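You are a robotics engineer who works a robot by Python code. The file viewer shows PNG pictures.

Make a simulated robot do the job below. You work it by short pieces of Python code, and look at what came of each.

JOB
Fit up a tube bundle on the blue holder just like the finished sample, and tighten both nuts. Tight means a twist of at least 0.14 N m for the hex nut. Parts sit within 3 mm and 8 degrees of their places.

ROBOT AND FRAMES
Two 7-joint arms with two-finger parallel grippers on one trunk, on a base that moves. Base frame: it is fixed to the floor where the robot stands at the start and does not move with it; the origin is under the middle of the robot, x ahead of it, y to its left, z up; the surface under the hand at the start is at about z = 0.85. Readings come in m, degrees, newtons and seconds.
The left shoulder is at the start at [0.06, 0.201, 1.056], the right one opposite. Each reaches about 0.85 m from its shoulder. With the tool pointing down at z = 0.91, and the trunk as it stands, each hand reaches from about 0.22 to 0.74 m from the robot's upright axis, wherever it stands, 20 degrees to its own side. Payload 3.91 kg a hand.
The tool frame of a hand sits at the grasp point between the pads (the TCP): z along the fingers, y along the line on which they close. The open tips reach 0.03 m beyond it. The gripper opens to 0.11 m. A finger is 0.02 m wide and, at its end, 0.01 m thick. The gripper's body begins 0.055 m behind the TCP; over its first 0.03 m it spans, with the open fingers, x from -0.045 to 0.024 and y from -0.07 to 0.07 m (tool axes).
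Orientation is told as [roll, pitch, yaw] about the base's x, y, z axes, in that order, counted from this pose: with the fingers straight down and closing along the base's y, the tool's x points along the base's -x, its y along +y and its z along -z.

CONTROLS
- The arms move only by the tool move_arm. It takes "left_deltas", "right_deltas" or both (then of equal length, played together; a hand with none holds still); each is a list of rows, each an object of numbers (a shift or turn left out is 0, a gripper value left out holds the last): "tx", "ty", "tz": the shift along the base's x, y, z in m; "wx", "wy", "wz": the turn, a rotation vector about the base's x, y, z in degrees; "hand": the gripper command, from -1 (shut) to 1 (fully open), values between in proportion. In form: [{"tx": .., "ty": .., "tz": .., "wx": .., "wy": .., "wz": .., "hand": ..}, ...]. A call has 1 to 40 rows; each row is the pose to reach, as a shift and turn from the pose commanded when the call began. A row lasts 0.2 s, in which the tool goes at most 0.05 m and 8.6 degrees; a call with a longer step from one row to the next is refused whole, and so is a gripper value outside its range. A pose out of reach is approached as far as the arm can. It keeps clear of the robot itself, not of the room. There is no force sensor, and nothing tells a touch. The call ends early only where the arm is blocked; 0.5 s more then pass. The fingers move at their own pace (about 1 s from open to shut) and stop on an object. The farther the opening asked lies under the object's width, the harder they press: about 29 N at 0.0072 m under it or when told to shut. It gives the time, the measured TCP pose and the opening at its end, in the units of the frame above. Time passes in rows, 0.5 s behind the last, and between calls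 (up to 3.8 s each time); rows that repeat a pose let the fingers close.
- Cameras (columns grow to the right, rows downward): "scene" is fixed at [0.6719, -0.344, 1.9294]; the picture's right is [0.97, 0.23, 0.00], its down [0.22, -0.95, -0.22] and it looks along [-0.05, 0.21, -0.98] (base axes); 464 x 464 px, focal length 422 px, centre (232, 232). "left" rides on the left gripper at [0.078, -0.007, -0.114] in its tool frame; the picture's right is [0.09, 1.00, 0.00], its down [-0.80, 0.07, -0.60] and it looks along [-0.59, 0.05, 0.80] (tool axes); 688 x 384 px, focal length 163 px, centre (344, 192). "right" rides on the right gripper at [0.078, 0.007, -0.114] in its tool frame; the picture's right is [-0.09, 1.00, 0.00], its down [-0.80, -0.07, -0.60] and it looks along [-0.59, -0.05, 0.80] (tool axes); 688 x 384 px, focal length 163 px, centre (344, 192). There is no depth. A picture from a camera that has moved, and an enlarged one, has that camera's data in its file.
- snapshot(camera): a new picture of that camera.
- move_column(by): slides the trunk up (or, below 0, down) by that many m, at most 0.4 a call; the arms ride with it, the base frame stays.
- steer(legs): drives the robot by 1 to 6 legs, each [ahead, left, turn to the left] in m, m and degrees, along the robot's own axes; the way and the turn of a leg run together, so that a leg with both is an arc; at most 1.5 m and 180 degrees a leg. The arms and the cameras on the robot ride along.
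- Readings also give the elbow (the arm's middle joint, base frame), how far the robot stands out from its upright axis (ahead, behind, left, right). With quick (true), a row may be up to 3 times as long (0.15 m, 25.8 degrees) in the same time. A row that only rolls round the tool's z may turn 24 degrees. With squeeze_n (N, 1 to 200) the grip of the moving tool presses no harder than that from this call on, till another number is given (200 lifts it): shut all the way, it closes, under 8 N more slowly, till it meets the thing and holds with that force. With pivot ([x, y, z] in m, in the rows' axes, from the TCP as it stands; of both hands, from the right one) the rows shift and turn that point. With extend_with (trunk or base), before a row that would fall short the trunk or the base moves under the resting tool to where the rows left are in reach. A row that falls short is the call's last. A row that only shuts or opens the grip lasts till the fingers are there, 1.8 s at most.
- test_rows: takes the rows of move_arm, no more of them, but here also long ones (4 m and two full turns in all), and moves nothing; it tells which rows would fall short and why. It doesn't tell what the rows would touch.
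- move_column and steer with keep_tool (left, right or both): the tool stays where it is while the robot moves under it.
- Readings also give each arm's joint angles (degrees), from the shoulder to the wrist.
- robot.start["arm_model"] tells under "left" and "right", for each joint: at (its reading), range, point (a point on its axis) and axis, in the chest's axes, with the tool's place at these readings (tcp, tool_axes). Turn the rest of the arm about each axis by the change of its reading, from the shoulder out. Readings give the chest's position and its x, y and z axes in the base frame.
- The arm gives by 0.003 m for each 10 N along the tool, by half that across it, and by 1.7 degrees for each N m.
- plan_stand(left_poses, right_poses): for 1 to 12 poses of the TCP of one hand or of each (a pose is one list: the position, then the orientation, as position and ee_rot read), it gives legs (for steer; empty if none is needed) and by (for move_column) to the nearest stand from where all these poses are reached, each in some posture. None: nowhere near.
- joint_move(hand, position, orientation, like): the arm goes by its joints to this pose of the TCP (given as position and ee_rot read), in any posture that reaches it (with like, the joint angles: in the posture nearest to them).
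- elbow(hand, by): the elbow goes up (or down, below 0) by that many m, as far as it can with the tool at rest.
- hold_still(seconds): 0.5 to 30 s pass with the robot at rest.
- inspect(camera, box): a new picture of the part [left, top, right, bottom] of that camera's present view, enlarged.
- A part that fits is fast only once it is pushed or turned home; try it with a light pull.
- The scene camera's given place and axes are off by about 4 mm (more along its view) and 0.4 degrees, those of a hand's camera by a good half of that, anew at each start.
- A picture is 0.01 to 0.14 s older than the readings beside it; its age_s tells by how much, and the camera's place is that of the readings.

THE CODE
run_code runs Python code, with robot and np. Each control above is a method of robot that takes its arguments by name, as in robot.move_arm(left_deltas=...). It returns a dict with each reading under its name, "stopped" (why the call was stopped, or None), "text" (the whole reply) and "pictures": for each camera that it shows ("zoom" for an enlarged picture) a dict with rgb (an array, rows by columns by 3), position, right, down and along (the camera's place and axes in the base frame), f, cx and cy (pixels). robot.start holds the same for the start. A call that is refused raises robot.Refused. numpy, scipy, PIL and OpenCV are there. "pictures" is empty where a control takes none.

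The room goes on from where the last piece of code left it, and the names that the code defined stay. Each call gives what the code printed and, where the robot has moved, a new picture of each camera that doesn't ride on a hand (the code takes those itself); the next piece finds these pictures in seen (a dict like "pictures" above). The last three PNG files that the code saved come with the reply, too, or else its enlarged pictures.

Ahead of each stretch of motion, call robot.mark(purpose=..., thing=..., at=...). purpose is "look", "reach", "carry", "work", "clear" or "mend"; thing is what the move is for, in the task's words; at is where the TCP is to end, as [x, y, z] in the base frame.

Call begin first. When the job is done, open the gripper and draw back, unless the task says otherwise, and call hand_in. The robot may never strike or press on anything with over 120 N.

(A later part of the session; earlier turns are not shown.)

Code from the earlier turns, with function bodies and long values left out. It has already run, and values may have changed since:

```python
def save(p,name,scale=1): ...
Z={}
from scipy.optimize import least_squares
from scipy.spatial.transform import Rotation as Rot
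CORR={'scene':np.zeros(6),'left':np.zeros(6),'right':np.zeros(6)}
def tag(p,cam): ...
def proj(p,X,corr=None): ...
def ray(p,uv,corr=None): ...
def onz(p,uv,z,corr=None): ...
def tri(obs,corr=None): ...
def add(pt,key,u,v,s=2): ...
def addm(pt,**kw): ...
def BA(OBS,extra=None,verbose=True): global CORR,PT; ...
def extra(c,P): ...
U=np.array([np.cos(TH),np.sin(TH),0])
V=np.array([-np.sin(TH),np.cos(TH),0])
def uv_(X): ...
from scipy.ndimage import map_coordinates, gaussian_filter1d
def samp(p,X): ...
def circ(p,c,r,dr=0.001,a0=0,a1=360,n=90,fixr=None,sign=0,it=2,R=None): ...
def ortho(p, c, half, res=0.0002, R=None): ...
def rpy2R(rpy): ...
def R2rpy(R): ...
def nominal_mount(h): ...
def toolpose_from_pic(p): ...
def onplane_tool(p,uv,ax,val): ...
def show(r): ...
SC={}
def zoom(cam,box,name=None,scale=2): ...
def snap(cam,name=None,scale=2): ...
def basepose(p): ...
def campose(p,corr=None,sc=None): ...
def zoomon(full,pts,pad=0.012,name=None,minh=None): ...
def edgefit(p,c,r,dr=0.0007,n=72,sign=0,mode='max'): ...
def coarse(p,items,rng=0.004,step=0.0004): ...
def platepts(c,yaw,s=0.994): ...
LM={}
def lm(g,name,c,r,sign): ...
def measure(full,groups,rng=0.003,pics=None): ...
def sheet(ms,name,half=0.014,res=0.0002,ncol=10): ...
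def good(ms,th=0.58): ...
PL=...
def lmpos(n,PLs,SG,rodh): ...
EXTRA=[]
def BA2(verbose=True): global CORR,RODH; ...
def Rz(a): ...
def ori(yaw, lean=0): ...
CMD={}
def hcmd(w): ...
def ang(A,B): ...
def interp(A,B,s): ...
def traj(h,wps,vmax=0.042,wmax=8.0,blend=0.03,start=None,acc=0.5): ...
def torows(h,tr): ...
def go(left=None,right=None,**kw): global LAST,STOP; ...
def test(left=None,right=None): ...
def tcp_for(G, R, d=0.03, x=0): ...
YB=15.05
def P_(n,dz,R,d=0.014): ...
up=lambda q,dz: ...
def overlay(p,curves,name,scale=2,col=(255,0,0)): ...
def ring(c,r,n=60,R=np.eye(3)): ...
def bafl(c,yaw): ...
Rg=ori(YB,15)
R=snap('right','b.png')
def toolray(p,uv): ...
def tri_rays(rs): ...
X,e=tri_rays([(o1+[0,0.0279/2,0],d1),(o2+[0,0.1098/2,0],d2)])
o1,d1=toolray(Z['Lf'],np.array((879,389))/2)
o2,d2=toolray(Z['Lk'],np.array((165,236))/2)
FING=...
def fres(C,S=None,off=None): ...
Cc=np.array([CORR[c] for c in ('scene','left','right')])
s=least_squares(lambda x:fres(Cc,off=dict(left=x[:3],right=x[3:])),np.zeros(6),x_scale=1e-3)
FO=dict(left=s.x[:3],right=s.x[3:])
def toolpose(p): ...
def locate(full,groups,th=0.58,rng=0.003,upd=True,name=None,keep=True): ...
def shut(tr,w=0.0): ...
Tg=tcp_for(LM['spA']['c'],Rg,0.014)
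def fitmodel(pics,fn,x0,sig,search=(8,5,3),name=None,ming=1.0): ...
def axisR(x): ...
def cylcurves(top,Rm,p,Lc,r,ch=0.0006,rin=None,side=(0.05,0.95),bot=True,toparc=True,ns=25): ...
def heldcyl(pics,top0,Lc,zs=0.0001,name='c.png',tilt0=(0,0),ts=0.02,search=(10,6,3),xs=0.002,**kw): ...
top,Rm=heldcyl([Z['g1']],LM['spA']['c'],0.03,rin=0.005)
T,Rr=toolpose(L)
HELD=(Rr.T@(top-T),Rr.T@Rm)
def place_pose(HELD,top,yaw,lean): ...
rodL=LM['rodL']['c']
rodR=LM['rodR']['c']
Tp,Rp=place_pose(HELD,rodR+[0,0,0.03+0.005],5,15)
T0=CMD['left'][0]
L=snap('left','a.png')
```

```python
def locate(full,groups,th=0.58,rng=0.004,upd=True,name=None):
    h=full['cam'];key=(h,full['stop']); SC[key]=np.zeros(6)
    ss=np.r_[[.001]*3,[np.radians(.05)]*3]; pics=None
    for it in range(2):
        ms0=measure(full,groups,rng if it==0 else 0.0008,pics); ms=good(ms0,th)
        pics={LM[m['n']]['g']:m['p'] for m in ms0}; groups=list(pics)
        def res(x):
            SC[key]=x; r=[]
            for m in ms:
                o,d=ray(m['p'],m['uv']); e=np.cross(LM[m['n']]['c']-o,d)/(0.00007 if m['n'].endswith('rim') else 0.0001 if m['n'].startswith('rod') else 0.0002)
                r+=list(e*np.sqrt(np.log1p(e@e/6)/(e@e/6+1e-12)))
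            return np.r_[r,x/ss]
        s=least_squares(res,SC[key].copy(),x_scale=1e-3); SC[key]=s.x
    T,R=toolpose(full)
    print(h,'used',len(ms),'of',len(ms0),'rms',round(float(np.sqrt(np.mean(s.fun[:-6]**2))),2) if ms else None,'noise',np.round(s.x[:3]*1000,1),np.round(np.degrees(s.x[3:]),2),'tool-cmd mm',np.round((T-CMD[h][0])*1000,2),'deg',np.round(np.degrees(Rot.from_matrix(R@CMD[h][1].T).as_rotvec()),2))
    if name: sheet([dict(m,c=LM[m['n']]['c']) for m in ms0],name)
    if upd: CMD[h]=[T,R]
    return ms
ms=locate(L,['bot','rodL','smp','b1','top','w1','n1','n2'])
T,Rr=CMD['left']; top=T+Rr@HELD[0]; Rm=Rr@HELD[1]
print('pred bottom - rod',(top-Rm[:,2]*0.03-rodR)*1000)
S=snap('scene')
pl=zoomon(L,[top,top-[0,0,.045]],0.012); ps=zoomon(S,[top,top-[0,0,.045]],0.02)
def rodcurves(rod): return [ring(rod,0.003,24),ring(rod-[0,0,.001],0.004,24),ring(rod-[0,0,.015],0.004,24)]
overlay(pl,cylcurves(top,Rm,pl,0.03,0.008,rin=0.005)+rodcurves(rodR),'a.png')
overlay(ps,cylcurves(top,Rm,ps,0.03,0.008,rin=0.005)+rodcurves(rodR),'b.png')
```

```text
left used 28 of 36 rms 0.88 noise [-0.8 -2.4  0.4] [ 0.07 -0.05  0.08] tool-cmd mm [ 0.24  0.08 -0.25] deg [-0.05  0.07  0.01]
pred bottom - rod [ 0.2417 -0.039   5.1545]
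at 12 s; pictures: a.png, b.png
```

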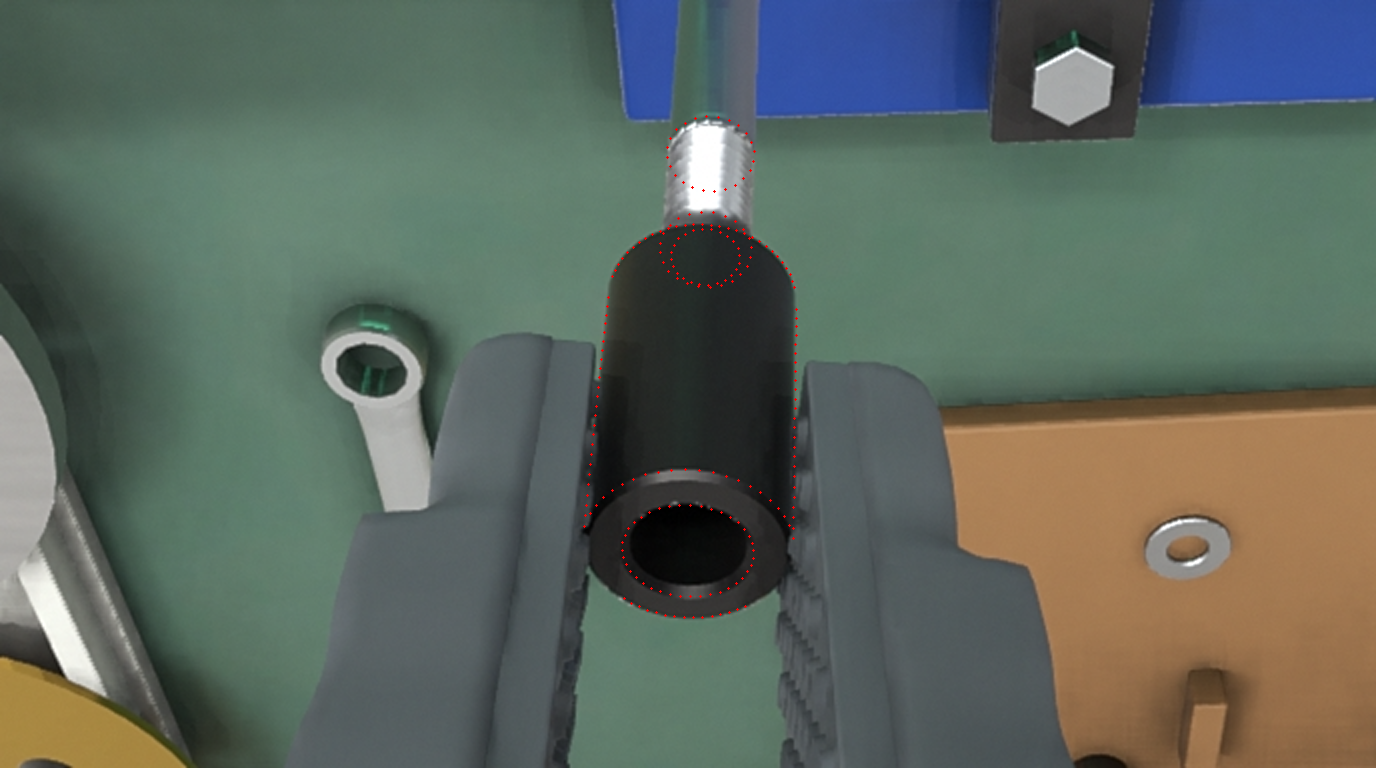

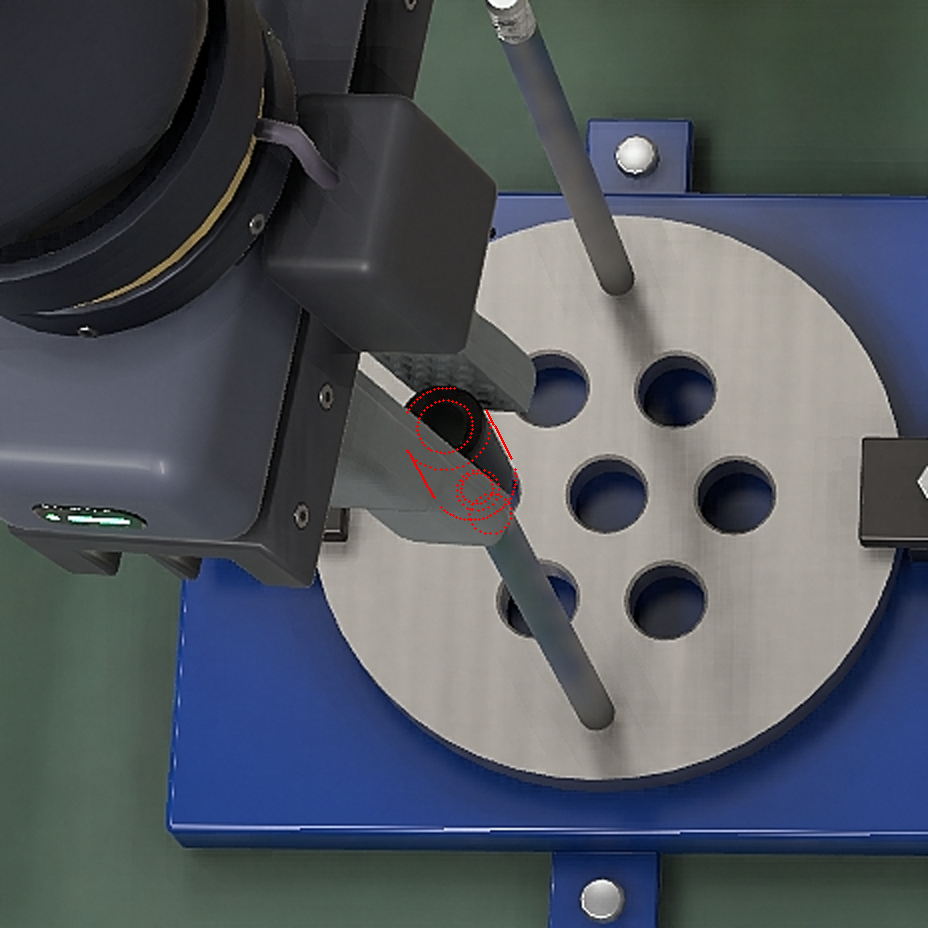

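```python
ps=zoomon(S,[top,top-[0,0,.03]],0.012,minh=1/12)
t2,R2=heldcyl([pl,ps],top,0.03,zs=0.002,rin=0.005,name='a.png',search=(6,4,3))
print((t2-R2[:,2]*0.03-rodR)*1000)
```

```text
cyl shift mm [-0.75  0.03  0.76] tilt deg [-0.14 -0.38] sd [0.03 0.03 0.03] [0.1  0.09] (165, 310)
[-0.2326 -0.224   5.911 ]
at 12 s; pictures: a.png, 1a.png
```

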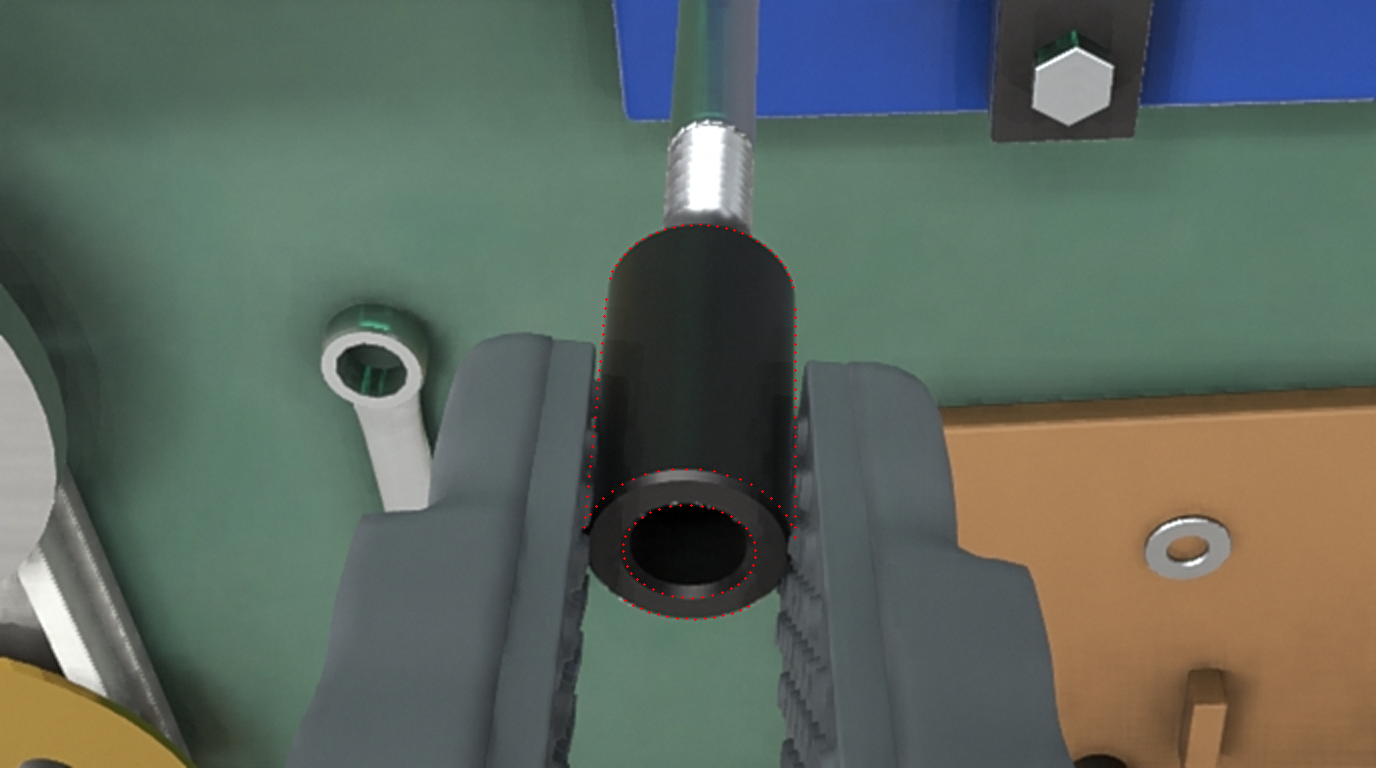

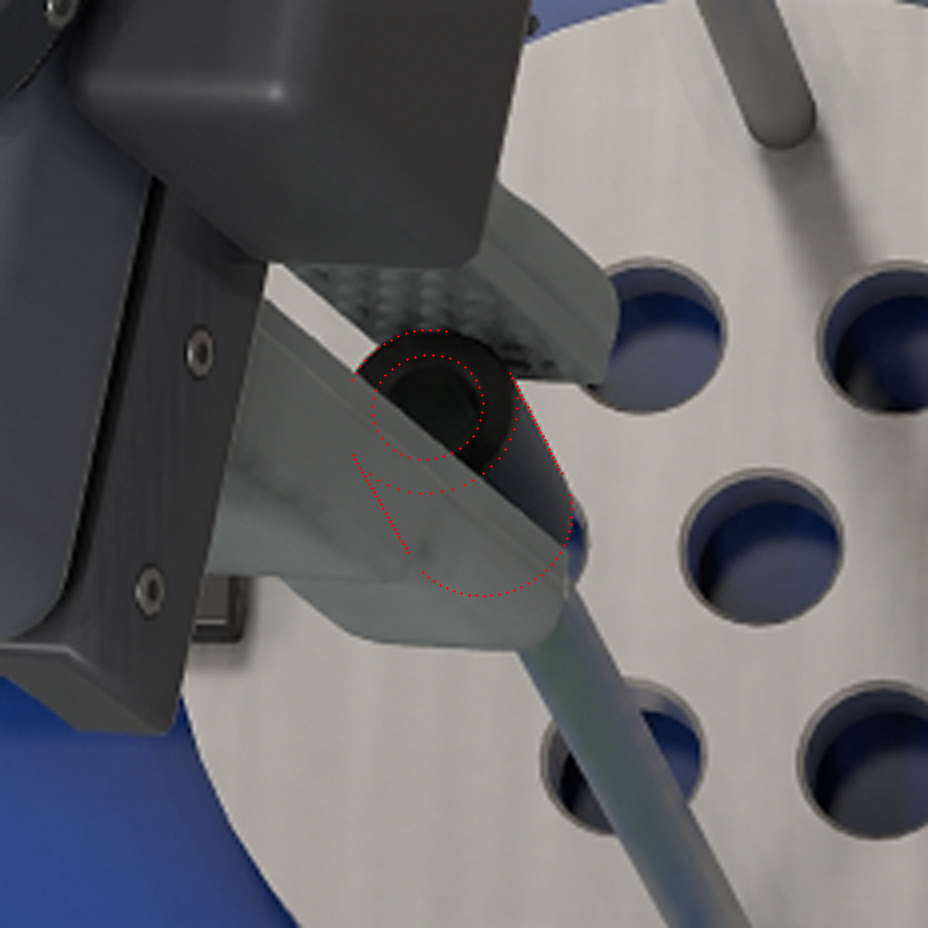

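```python
T,Rr=CMD['left']; HELD=(Rr.T@((t2+top)/2-T),HELD[1])
Tp,Rp=place_pose(HELD,rodR+[0,0,0.03+0.002],5,15)
Te=Tp-[0,0,0.094]
robot.mark(purpose='carry',thing='short spacer onto the tie rod',at=Te.tolist())
go(left=traj('left',[dict(T=Tp,R=Rp,v=0.004,b=0),dict(T=Tp-[0,0,0.008],v=0.005,b=0),dict(T=Te,v=0.022)]))
L=snap('left')
ms=locate(L,['bot','b1','top','w1','n1','n2'],upd=False)
T,Rr=toolpose(L); top=T+Rr@HELD[0]; print((top-rodR)*1000)
pl=zoomon(L,[top+[0,0,.02],top-[0,0,.045]],0.012)
overlay(pl,cylcurves(top,Rr@HELD[1],pl,0.03,0.008,rin=0.005),'a.png')
```

```text
t=13.9 rows=7 left: err mm [0. 0. 1.] deg [-0.08 -0.21 -0.06] w 0.015 elbow [ 0.227 -0.01   1.42 ] q [-41.2, 35.9, -7.3, 118.1, -41.4, 29.7, 63.8] chest z 1.1152
left used 23 of 27 rms 0.72 noise [ 0.1 -0.5  1.6] [ 0.09 -0.03  0.11] tool-cmd mm [ 0.09  0.01 -0.42] deg [-0.04 -0.27 -0.11]
[  0.1639  -0.014  -62.3964]
at 14 s; pictures: scene, a.png
```

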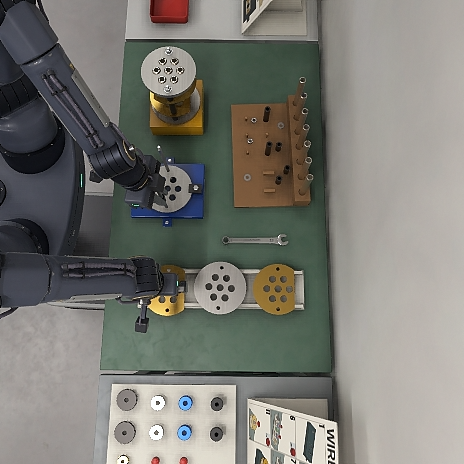

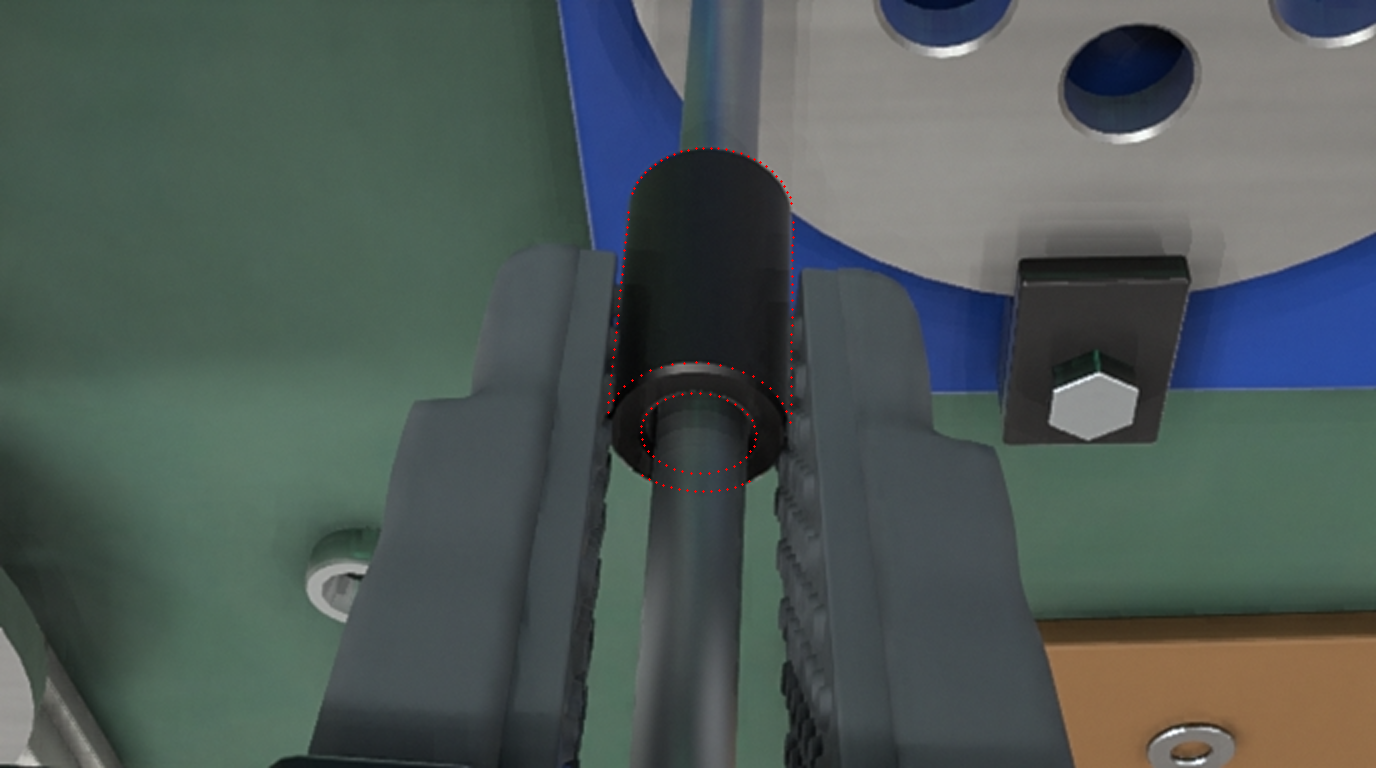

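```python
def here(h,w): return [(CMD[h][0],CMD[h][1],w)]
def release_and_fetch(n,lean,d=0.014,yaw=None,x=0,stop=0.0,w=0.028,thing='short spacer',ztop=1.085):
    global Rg,Tg
    yaw=YB if yaw is None else yaw
    Rg=ori(yaw,lean); Tg=tcp_for(LM[n]['c'],Rg,d,x); T0=CMD['left'][0]
    robot.mark(purpose='clear',thing='spacer on the tie rod',at=T0.tolist())
    go(left=here('left',w))
    wp=[dict(T=np.r_[T0[:2],max(ztop,T0[2]+0.03)],b=0.025),dict(T=np.r_[Tg[:2]-0.01*U[:2],1.04],R=Rg,b=0.07),dict(T=Tg+[0,0,stop+0.025],b=0),dict(T=Tg+[0,0,stop],v=0.015)]
    tr=traj('left',wp)
    robot.mark(purpose='reach',thing=thing,at=Tg.tolist())
    go(left=tr if stop else shut(tr),squeeze_n=20)
release_and_fetch('spB',15)
L=snap('left','a.png')
ms=locate(L,['spD','lgA','lgB','w1','w2','n1','n2'],name='b.png')
pl=zoomon(L,[LM['spB']['c'],LM['spB']['c']-[0,0,.03]],0.015)
top,Rm=heldcyl([pl],LM['spB']['c'],0.03,rin=0.005,search=(16,8,4,3))
```

```text
t=14.6 rows=1 left: err mm [1.  0.5 0.6] deg [-0.08 -0.21 -0.06] w 0.0278 elbow [ 0.227 -0.01   1.42 ] q [-41.0, 35.8, -7.2, 117.9, -41.2, 29.9, 63.5] chest z 1.1152
t=18.9 rows=16 left: err mm [ 0.9 -1.   0.8] deg [-0.13 -0.24 -0.2 ] w 0.0149 elbow [ 0.392 -0.001  1.254] q [-10.9, 68.5, -3.2, 55.3, -27.4, 47.3, 28.8] chest z 1.1165
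left used 7 of 7 rms 0.24 noise [ 0.4 -0.5 -1.2] [ 0.    0.01 -0.02] tool-cmd mm [ 0.59  0.51 -0.41] deg [-0.06 -0.06 -0.12]
cyl shift mm [0.25 0.39 0.07] tilt deg [0.1  0.45] sd [0.09 0.04 0.09] [0.11 0.12] (101, 155)
at 19 s; pictures: scene, a.png, b.png, c.png
```

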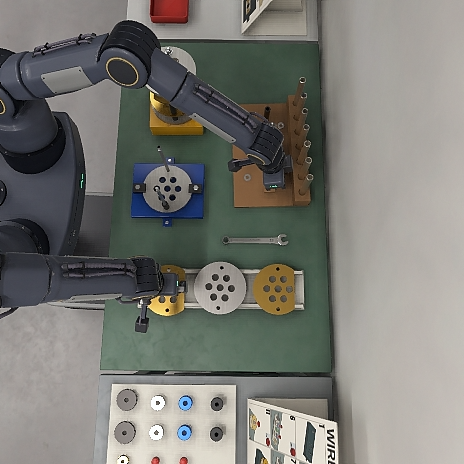

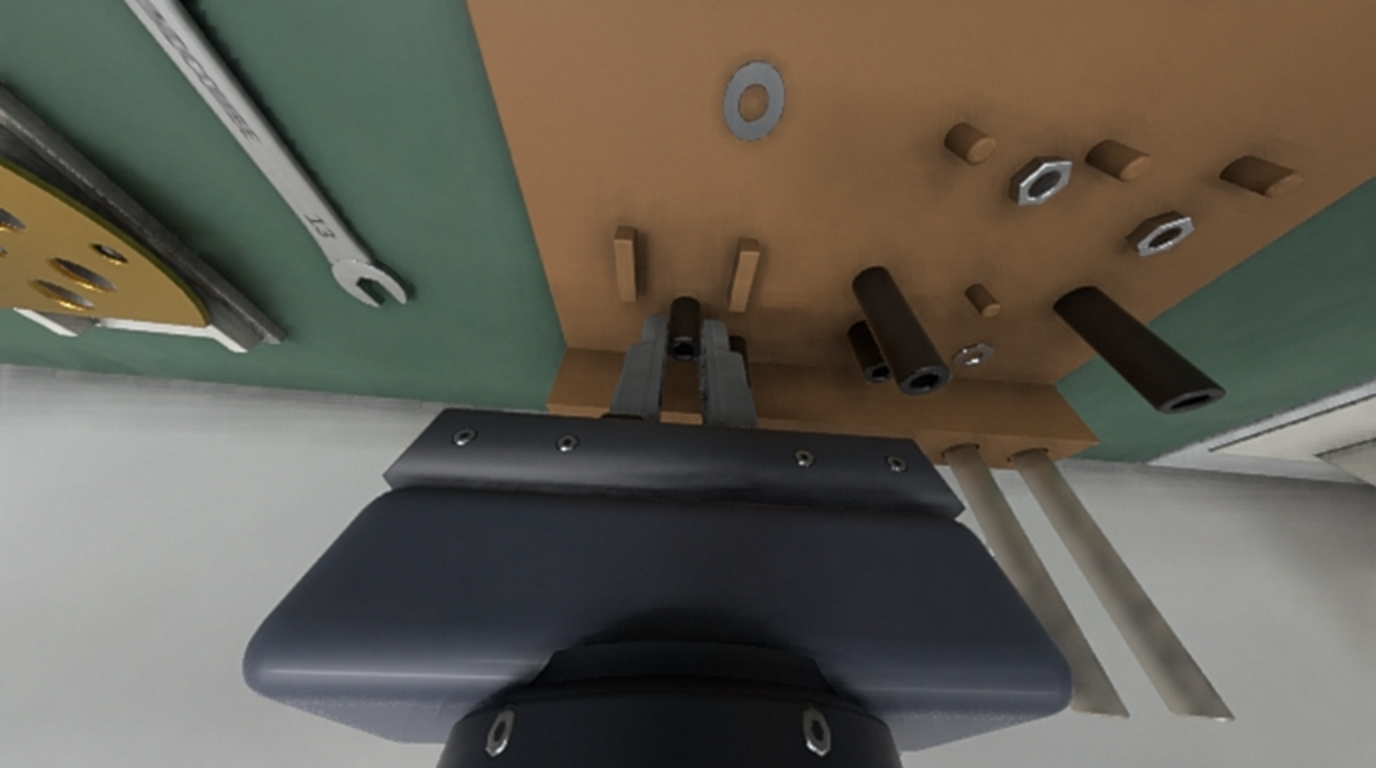

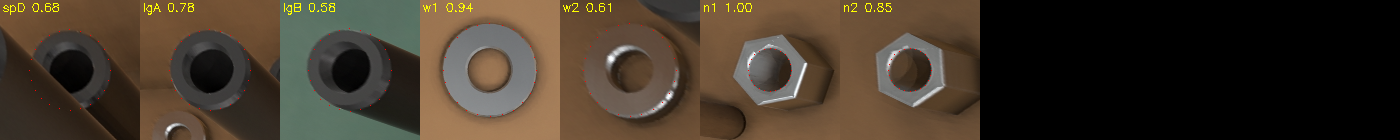

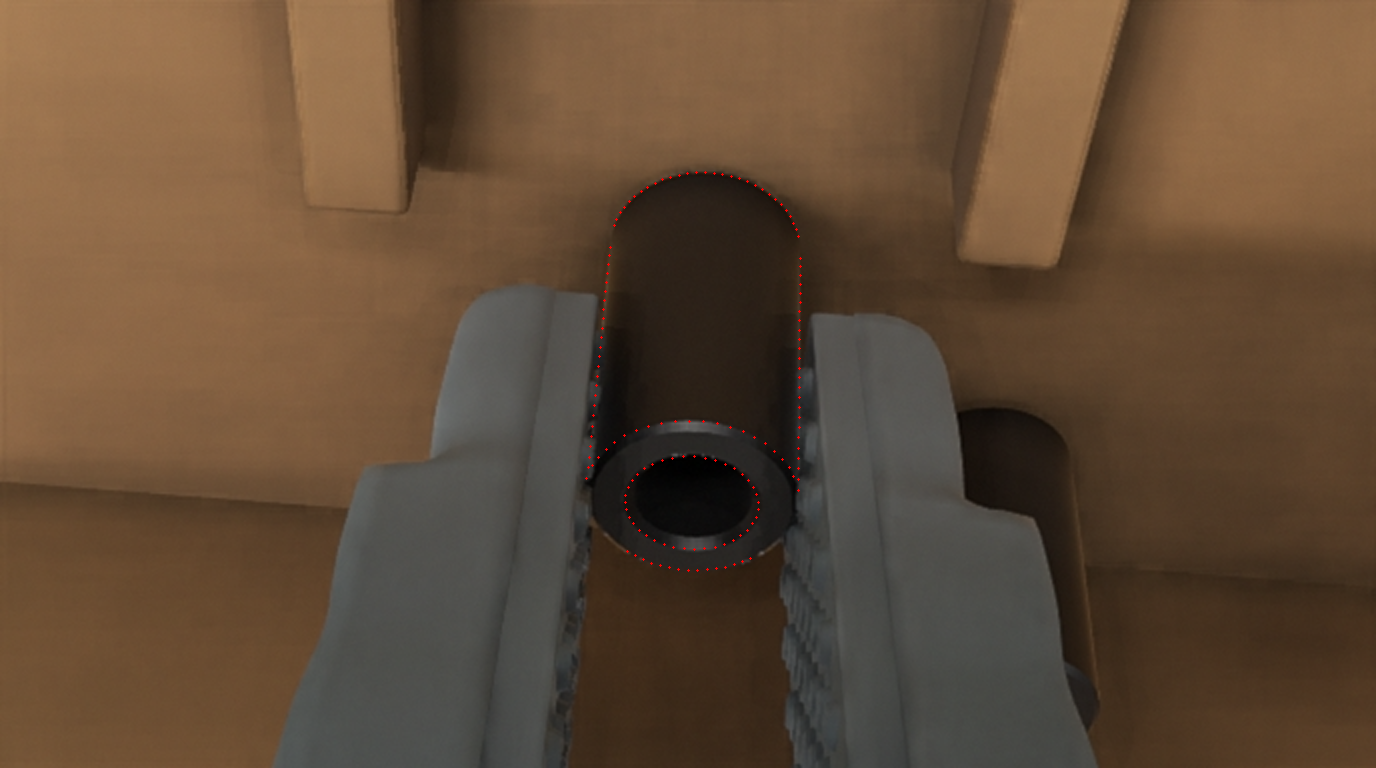

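```python
def sethold(top,Rm=np.eye(3),h='left'):
    global HELD
    T,Rr=CMD[h]; HELD=(Rr.T@(top-T),Rr.T@Rm); print('held',HELD[0]*1000)
def carry_spacer(rod,Lc,yaw,lean,lift=0.06,thing='short spacer onto the tie rod',back=0):
    Tp,Rp=place_pose(HELD,rod+[0,0,Lc+0.005],yaw,lean); T0=CMD['left'][0]
    robot.mark(purpose='carry',thing=thing,at=Tp.tolist())
    go(left=traj('left',[dict(T=T0+[0,0,lift]-back*U,b=0.03),dict(T=np.r_[Tp[:2]*0.6+T0[:2]*0.4,Tp[2]+0.02],b=0.05),dict(T=Tp+[0,0,0.015],R=Rp,b=0.012),dict(T=Tp,v=0.012)]))
def check_spacer(rod,Lc,groups):
    global L,top,t2,R2
    L=snap('left'); locate(L,groups)
    T,Rr=CMD['left']; top=T+Rr@HELD[0]; Rm=Rr@HELD[1]; print('pred bottom - rod',(top-Rm[:,2]*Lc-rod)*1000)
    S=snap('scene'); pl=zoomon(L,[top,top-[0,0,Lc+.015]],0.012); ps=zoomon(S,[top,top-[0,0,Lc]],0.012,minh=1/12)
    t2,R2=heldcyl([pl,ps],top,Lc,zs=0.001,rin=0.005,name='a.png',search=(6,4,3),ts=0.005)
    overlay(pl,cylcurves(t2,R2,pl,Lc,0.008,rin=0.005)+rodcurves(rod),'a.png')
    print('fit bottom - rod',(t2-R2[:,2]*Lc-rod)*1000)
sethold(top)
carry_spacer(rodL,0.03,8,15)
check_spacer(rodL,0.03,['bot','rodR','smp','b1','top','w1','n1','n2'])
```

```text
held [ 0.234  -0.0044 15.4407]
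t=21.8 rows=12 left: err mm [-0.4 -0.8  1.1] deg [-0.3 -0.1  0.1] w 0.0149 elbow [0.149 0.1   1.437] q [-29.9, 12.7, -3.6, 119.5, -31.9, 46.8, 43.3] chest z 1.1156
left used 34 of 36 rms 0.64 noise [-0.5 -0.6 -0.5] [ 0.02 -0.09  0.06] tool-cmd mm [-0.28  0.16  0.95] deg [-0.24  0.07  0.27]
pred bottom - rod [-0.3316 -0.0148  5.9451]
cyl shift mm [-0.38 -0.    0.38] tilt deg [-0.16  0.2 ] sd [0.03 0.03 0.04] [0.09 0.09] (173, 310)
fit bottom - rod [-0.7751  0.0287  6.3282]
at 22 s; pictures: scene, 1a.png, a.png
```

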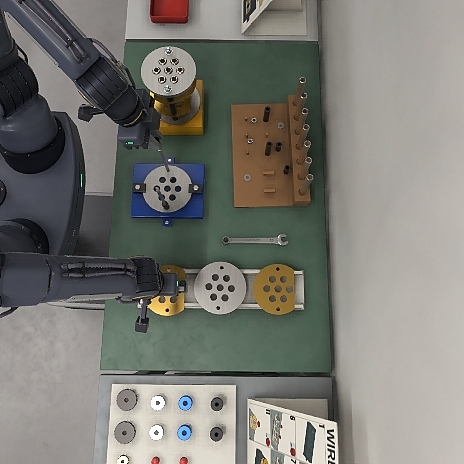

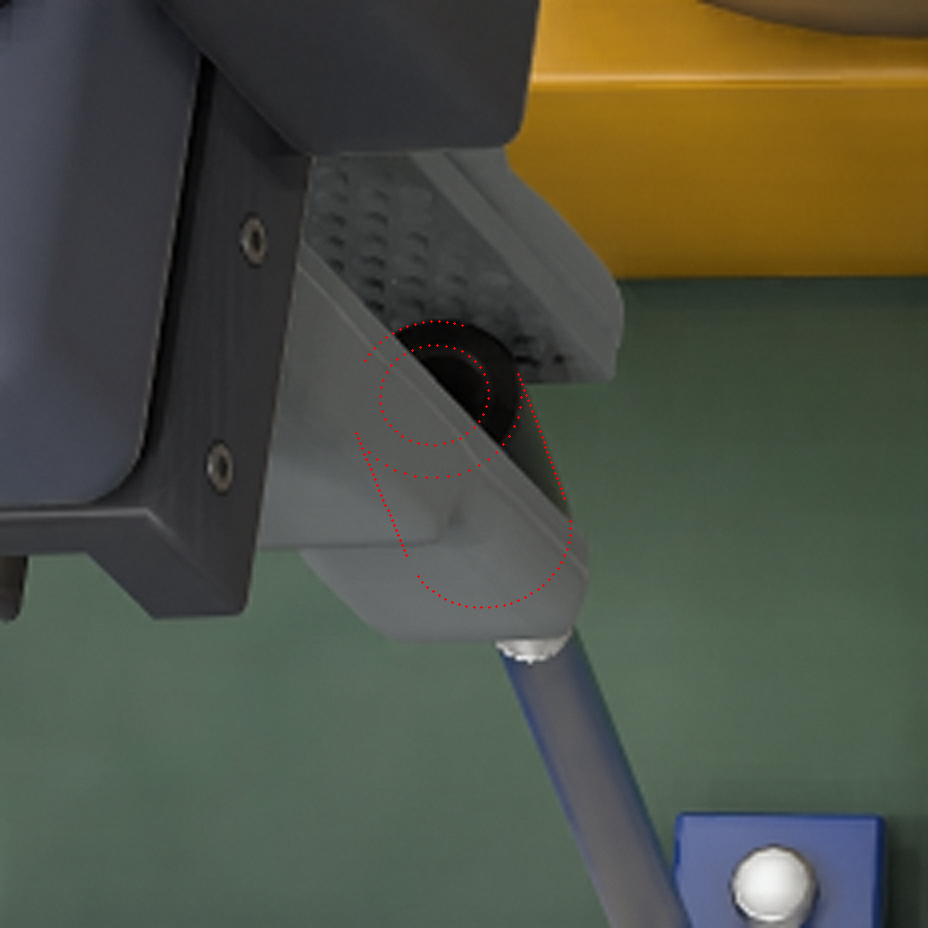

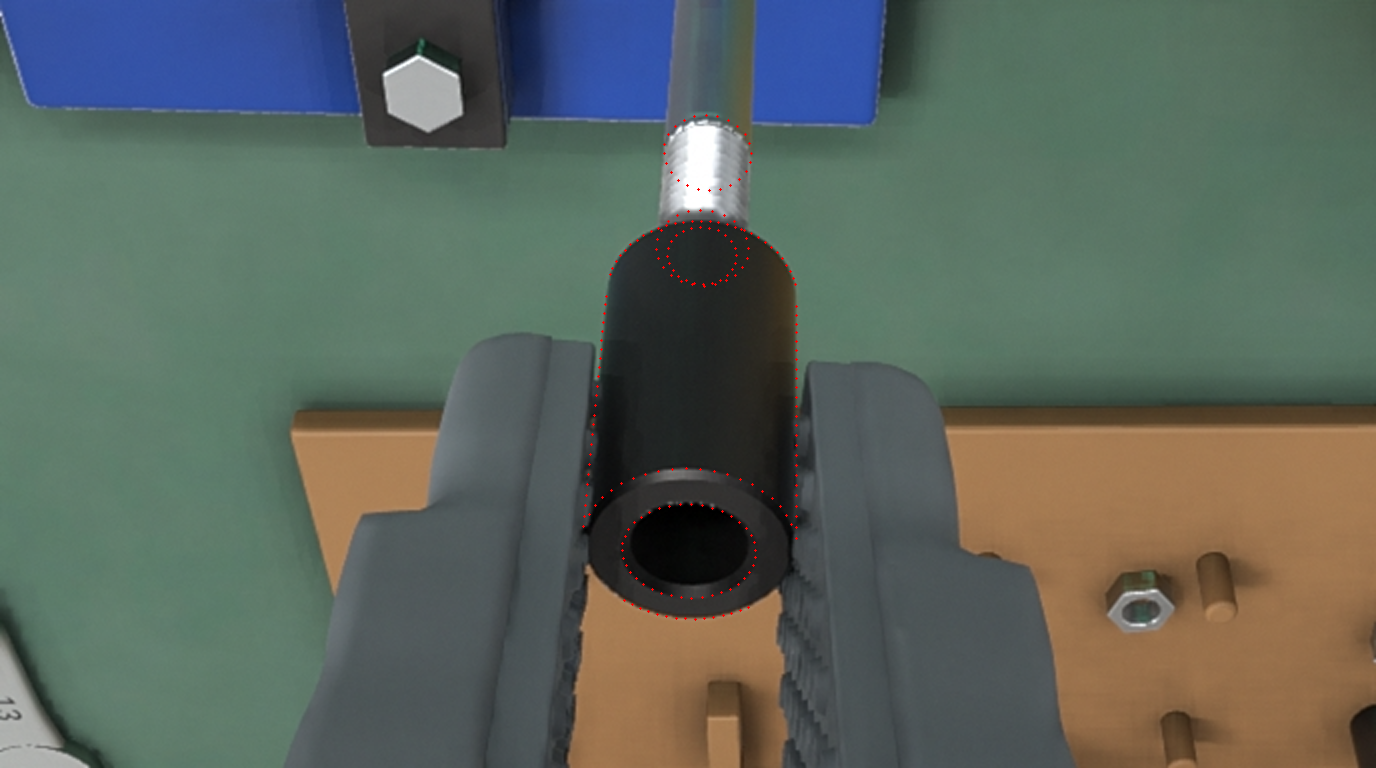

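```python
def lower_spacer(rod,Lc,yaw,lean,depth,thing='short spacer onto the tie rod',wt=0.7):
    global HELD
    T,Rr=CMD['left']; HELD=(Rr.T@(wt*t2+(1-wt)*top-T),HELD[1])
    Tp,Rp=place_pose(HELD,rod+[0,0,Lc+0.002],yaw,lean); Te=Tp-[0,0,Lc+0.002+depth]
    robot.mark(purpose='carry',thing=thing,at=Te.tolist())
    go(left=traj('left',[dict(T=Tp,R=Rp,v=0.004,b=0),dict(T=Tp-[0,0,0.008],v=0.005,b=0),dict(T=Te+[0,0,.006],v=0.022,b=0),dict(T=Te,v=0.008)]))
    L=snap('left'); locate(L,['bot','top','w1','n1','n2'],upd=False)
    T,Rr=toolpose(L); tp=T+Rr@HELD[0]; print('top-rod',(tp-rod)*1000)
    pl=zoomon(L,[tp+[0,0,.02],tp-[0,0,Lc+.015]],0.012)
    overlay(pl,cylcurves(tp,Rr@HELD[1],pl,Lc,0.008,rin=0.005),'a.png')
lower_spacer(rodL,0.03,8,15,0.062)
R=snap('right'); locate(R,['b1','top','b2'],name='b.png');
```

```text
t=23.7 rows=8 left: err mm [0.2 0.3 0.3] deg [ 0.31 -0.32 -0.25] w 0.0149 elbow [0.215 0.051 1.429] q [-30.5, 26.5, -11.0, 126.7, -45.6, 26.1, 56.4] chest z 1.1156
left used 15 of 19 rms 0.88 noise [-1.5 -1.   0.2] [ 0.07 -0.04  0.08] tool-cmd mm [ 0.35 -0.23 -1.55] deg [ 0.34 -0.33 -0.2 ]
top-rod [  0.4348  -0.1517 -63.5268]
right used 22 of 24 rms 0.9 noise [1.2 0.2 0.3] [0.   0.01 0.02] tool-cmd mm [-0.43  0.17  0.79] deg [-0.07 -0.01  0.02]
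at 24 s; pictures: scene, a.png, b.png
```

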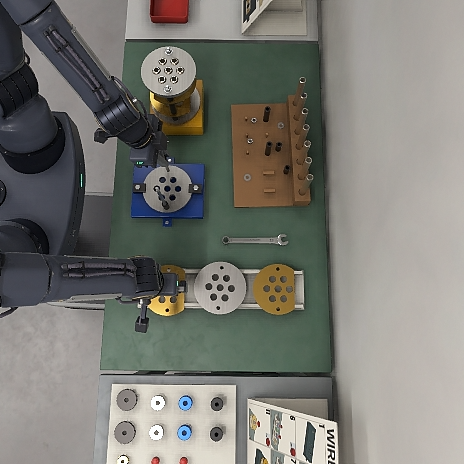

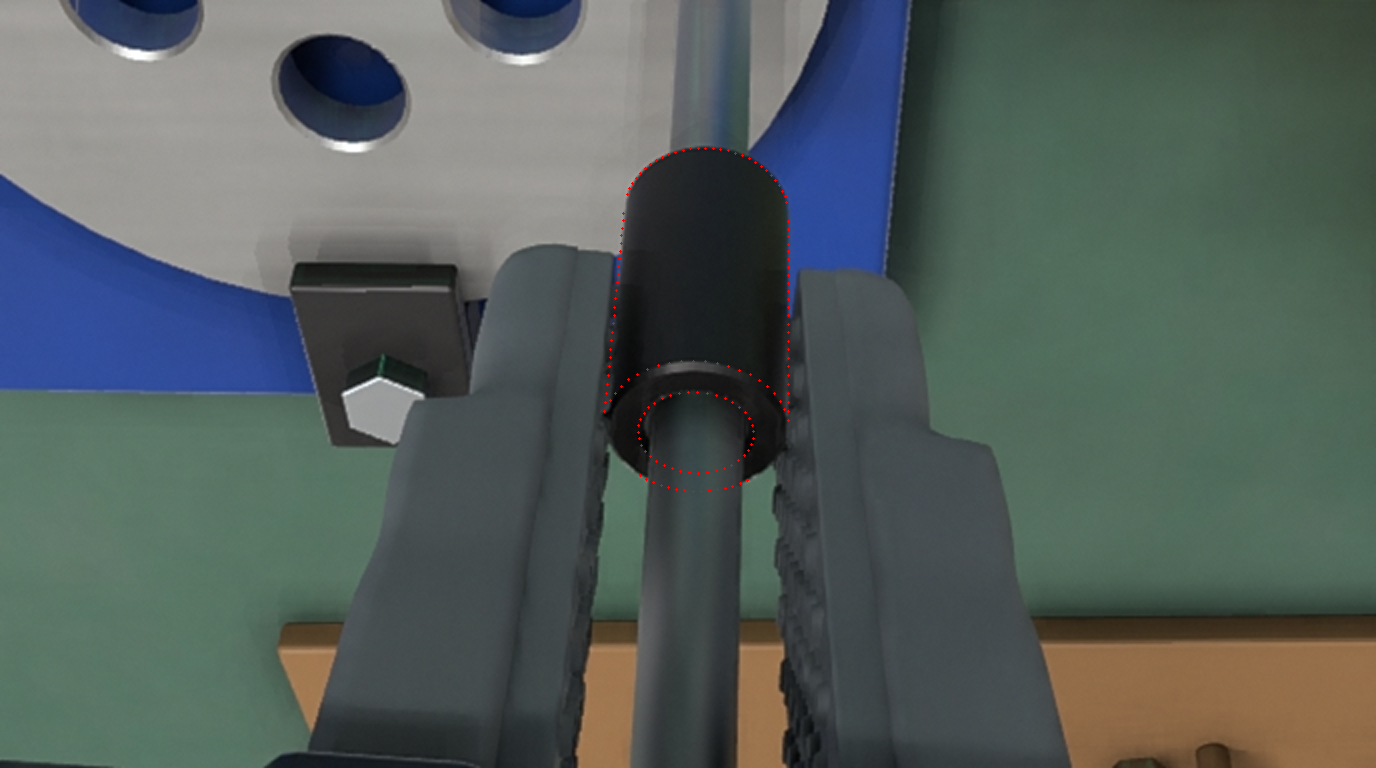

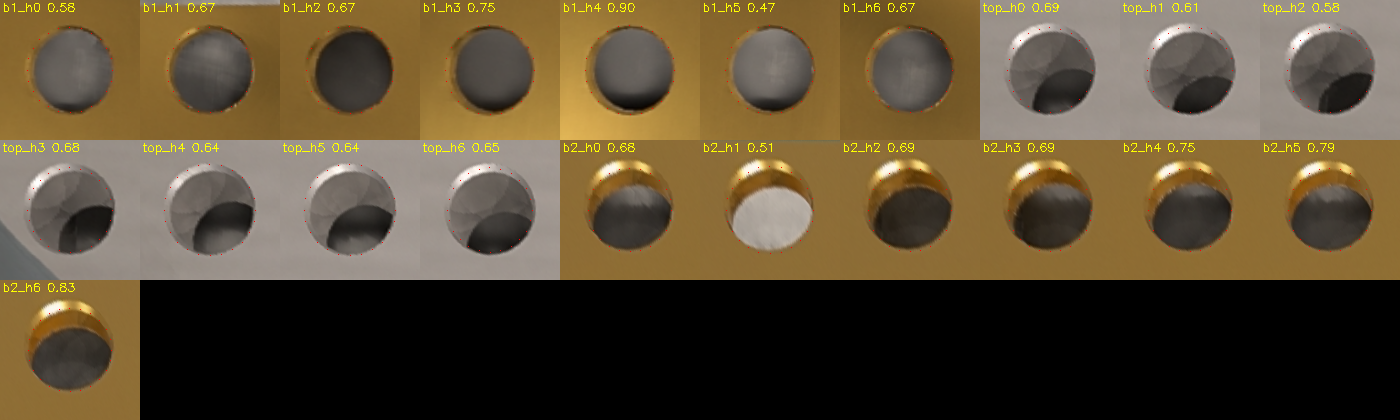

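```python
def baffle_grasp(g,side,off=0.004):
    y=PL[g][3]; R=ori(y+side); c=PL[g][:3]-0.0108*(Rz(y)@[1,0,0])
    return tcp_for(c,R,0.009,-off),R
T0=CMD['left'][0]
robot.mark(purpose='clear',thing='spacer on the tie rod',at=T0.tolist())
go(left=here('left',0.028))
Rg=ori(YB,15); Tg=tcp_for(LM['lgB']['c'],Rg,0.014)
tl=traj('left',[dict(T=np.r_[T0[:2],1.10],b=0.025),dict(T=0.60*U+0.0*V+[0,0,1.09],b=0.04),dict(T=np.r_[Tg[:2]-0.005*U[:2],1.02],R=Rg,b=0.05),dict(T=Tg+[0,0,0.025],b=0),dict(T=Tg,v=0.015)])
Tb,Rb=baffle_grasp('b1',90)
tr=traj('right',[dict(T=Tb+[0,0,0.018],R=Rb,v=0.008,b=0),dict(T=Tb,v=0.008)])
tr=[(CMD['right'][0],CMD['right'][1],None)]*(len(tl)-len(tr))+tr
robot.mark(purpose='reach',thing='first baffle (right hand) and long spacer (left hand)',at=Tb.tolist())
go(left=shut(tl),right=shut(tr),squeeze_n=29)
R=snap('right','a.png'); locate(R,['top','b2'])
L=snap('left'); locate(L,['spC','spD','lgA','w1','w2','n1','n2'])
pl=zoomon(L,[LM['lgB']['c'],LM['lgB']['c']-[0,0,.06]],0.015)
top,Rm=heldcyl([pl],LM['lgB']['c'],0.06,rin=0.005,search=(16,8,4,3),name='b.png'); sethold(top)
S=snap('scene'); zoomon(S,[PL['bot'][:3],rodL,rodR],0.07,'c.png');
```

```text
t=24.5 rows=1 left: err mm [ 1.2  0.  -0.1] deg [ 0.31 -0.32 -0.25] w 0.028 elbow [0.212 0.048 1.426] q [-30.4, 26.4, -10.9, 126.6, -45.4, 26.4, 56.2] chest z 1.1156
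t=29.0 rows=16 left: err mm [-0.3  0.3  0.6] deg [ 0.05 -0.19  0.05] w 0.015 elbow [0.353 0.099 1.306] q [2.8, 52.3, -7.4, 70.2, -19.6, 41.1, 8.2] chest z 1.1147
t=29.0 rows=16 right: err mm [-0.   0.  -0.2] deg [0.29 0.07 0.2 ] w 0.1032 elbow [ 0.276 -0.423  1.379] q [-14.4, 39.5, -20.4, 116.1, -16.0, 26.4, -79.8] chest z 1.1147
right used 2 of 16 rms 0.89 noise [ 0.4 -0.1  0. ] [-0.   -0.   -0.04] tool-cmd mm [0.73 0.62 0.12] deg [0.11 0.03 0.05]
left used 6 of 7 rms 0.19 noise [-1.7  0.2 -0.6] [ 0.01 -0.02 -0.  ] tool-cmd mm [-0.86 -0.02 -0.03] deg [ 0.09 -0.13  0.08]
cyl shift mm [0.31 0.45 0.04] tilt deg [-0.32  0.19] sd [0.1  0.05 0.09] [0.07 0.07] (108, 155)
held [-1.1828  0.1347 16.2642]
at 29 s; pictures: scene, a.png, b.png, c.png
```

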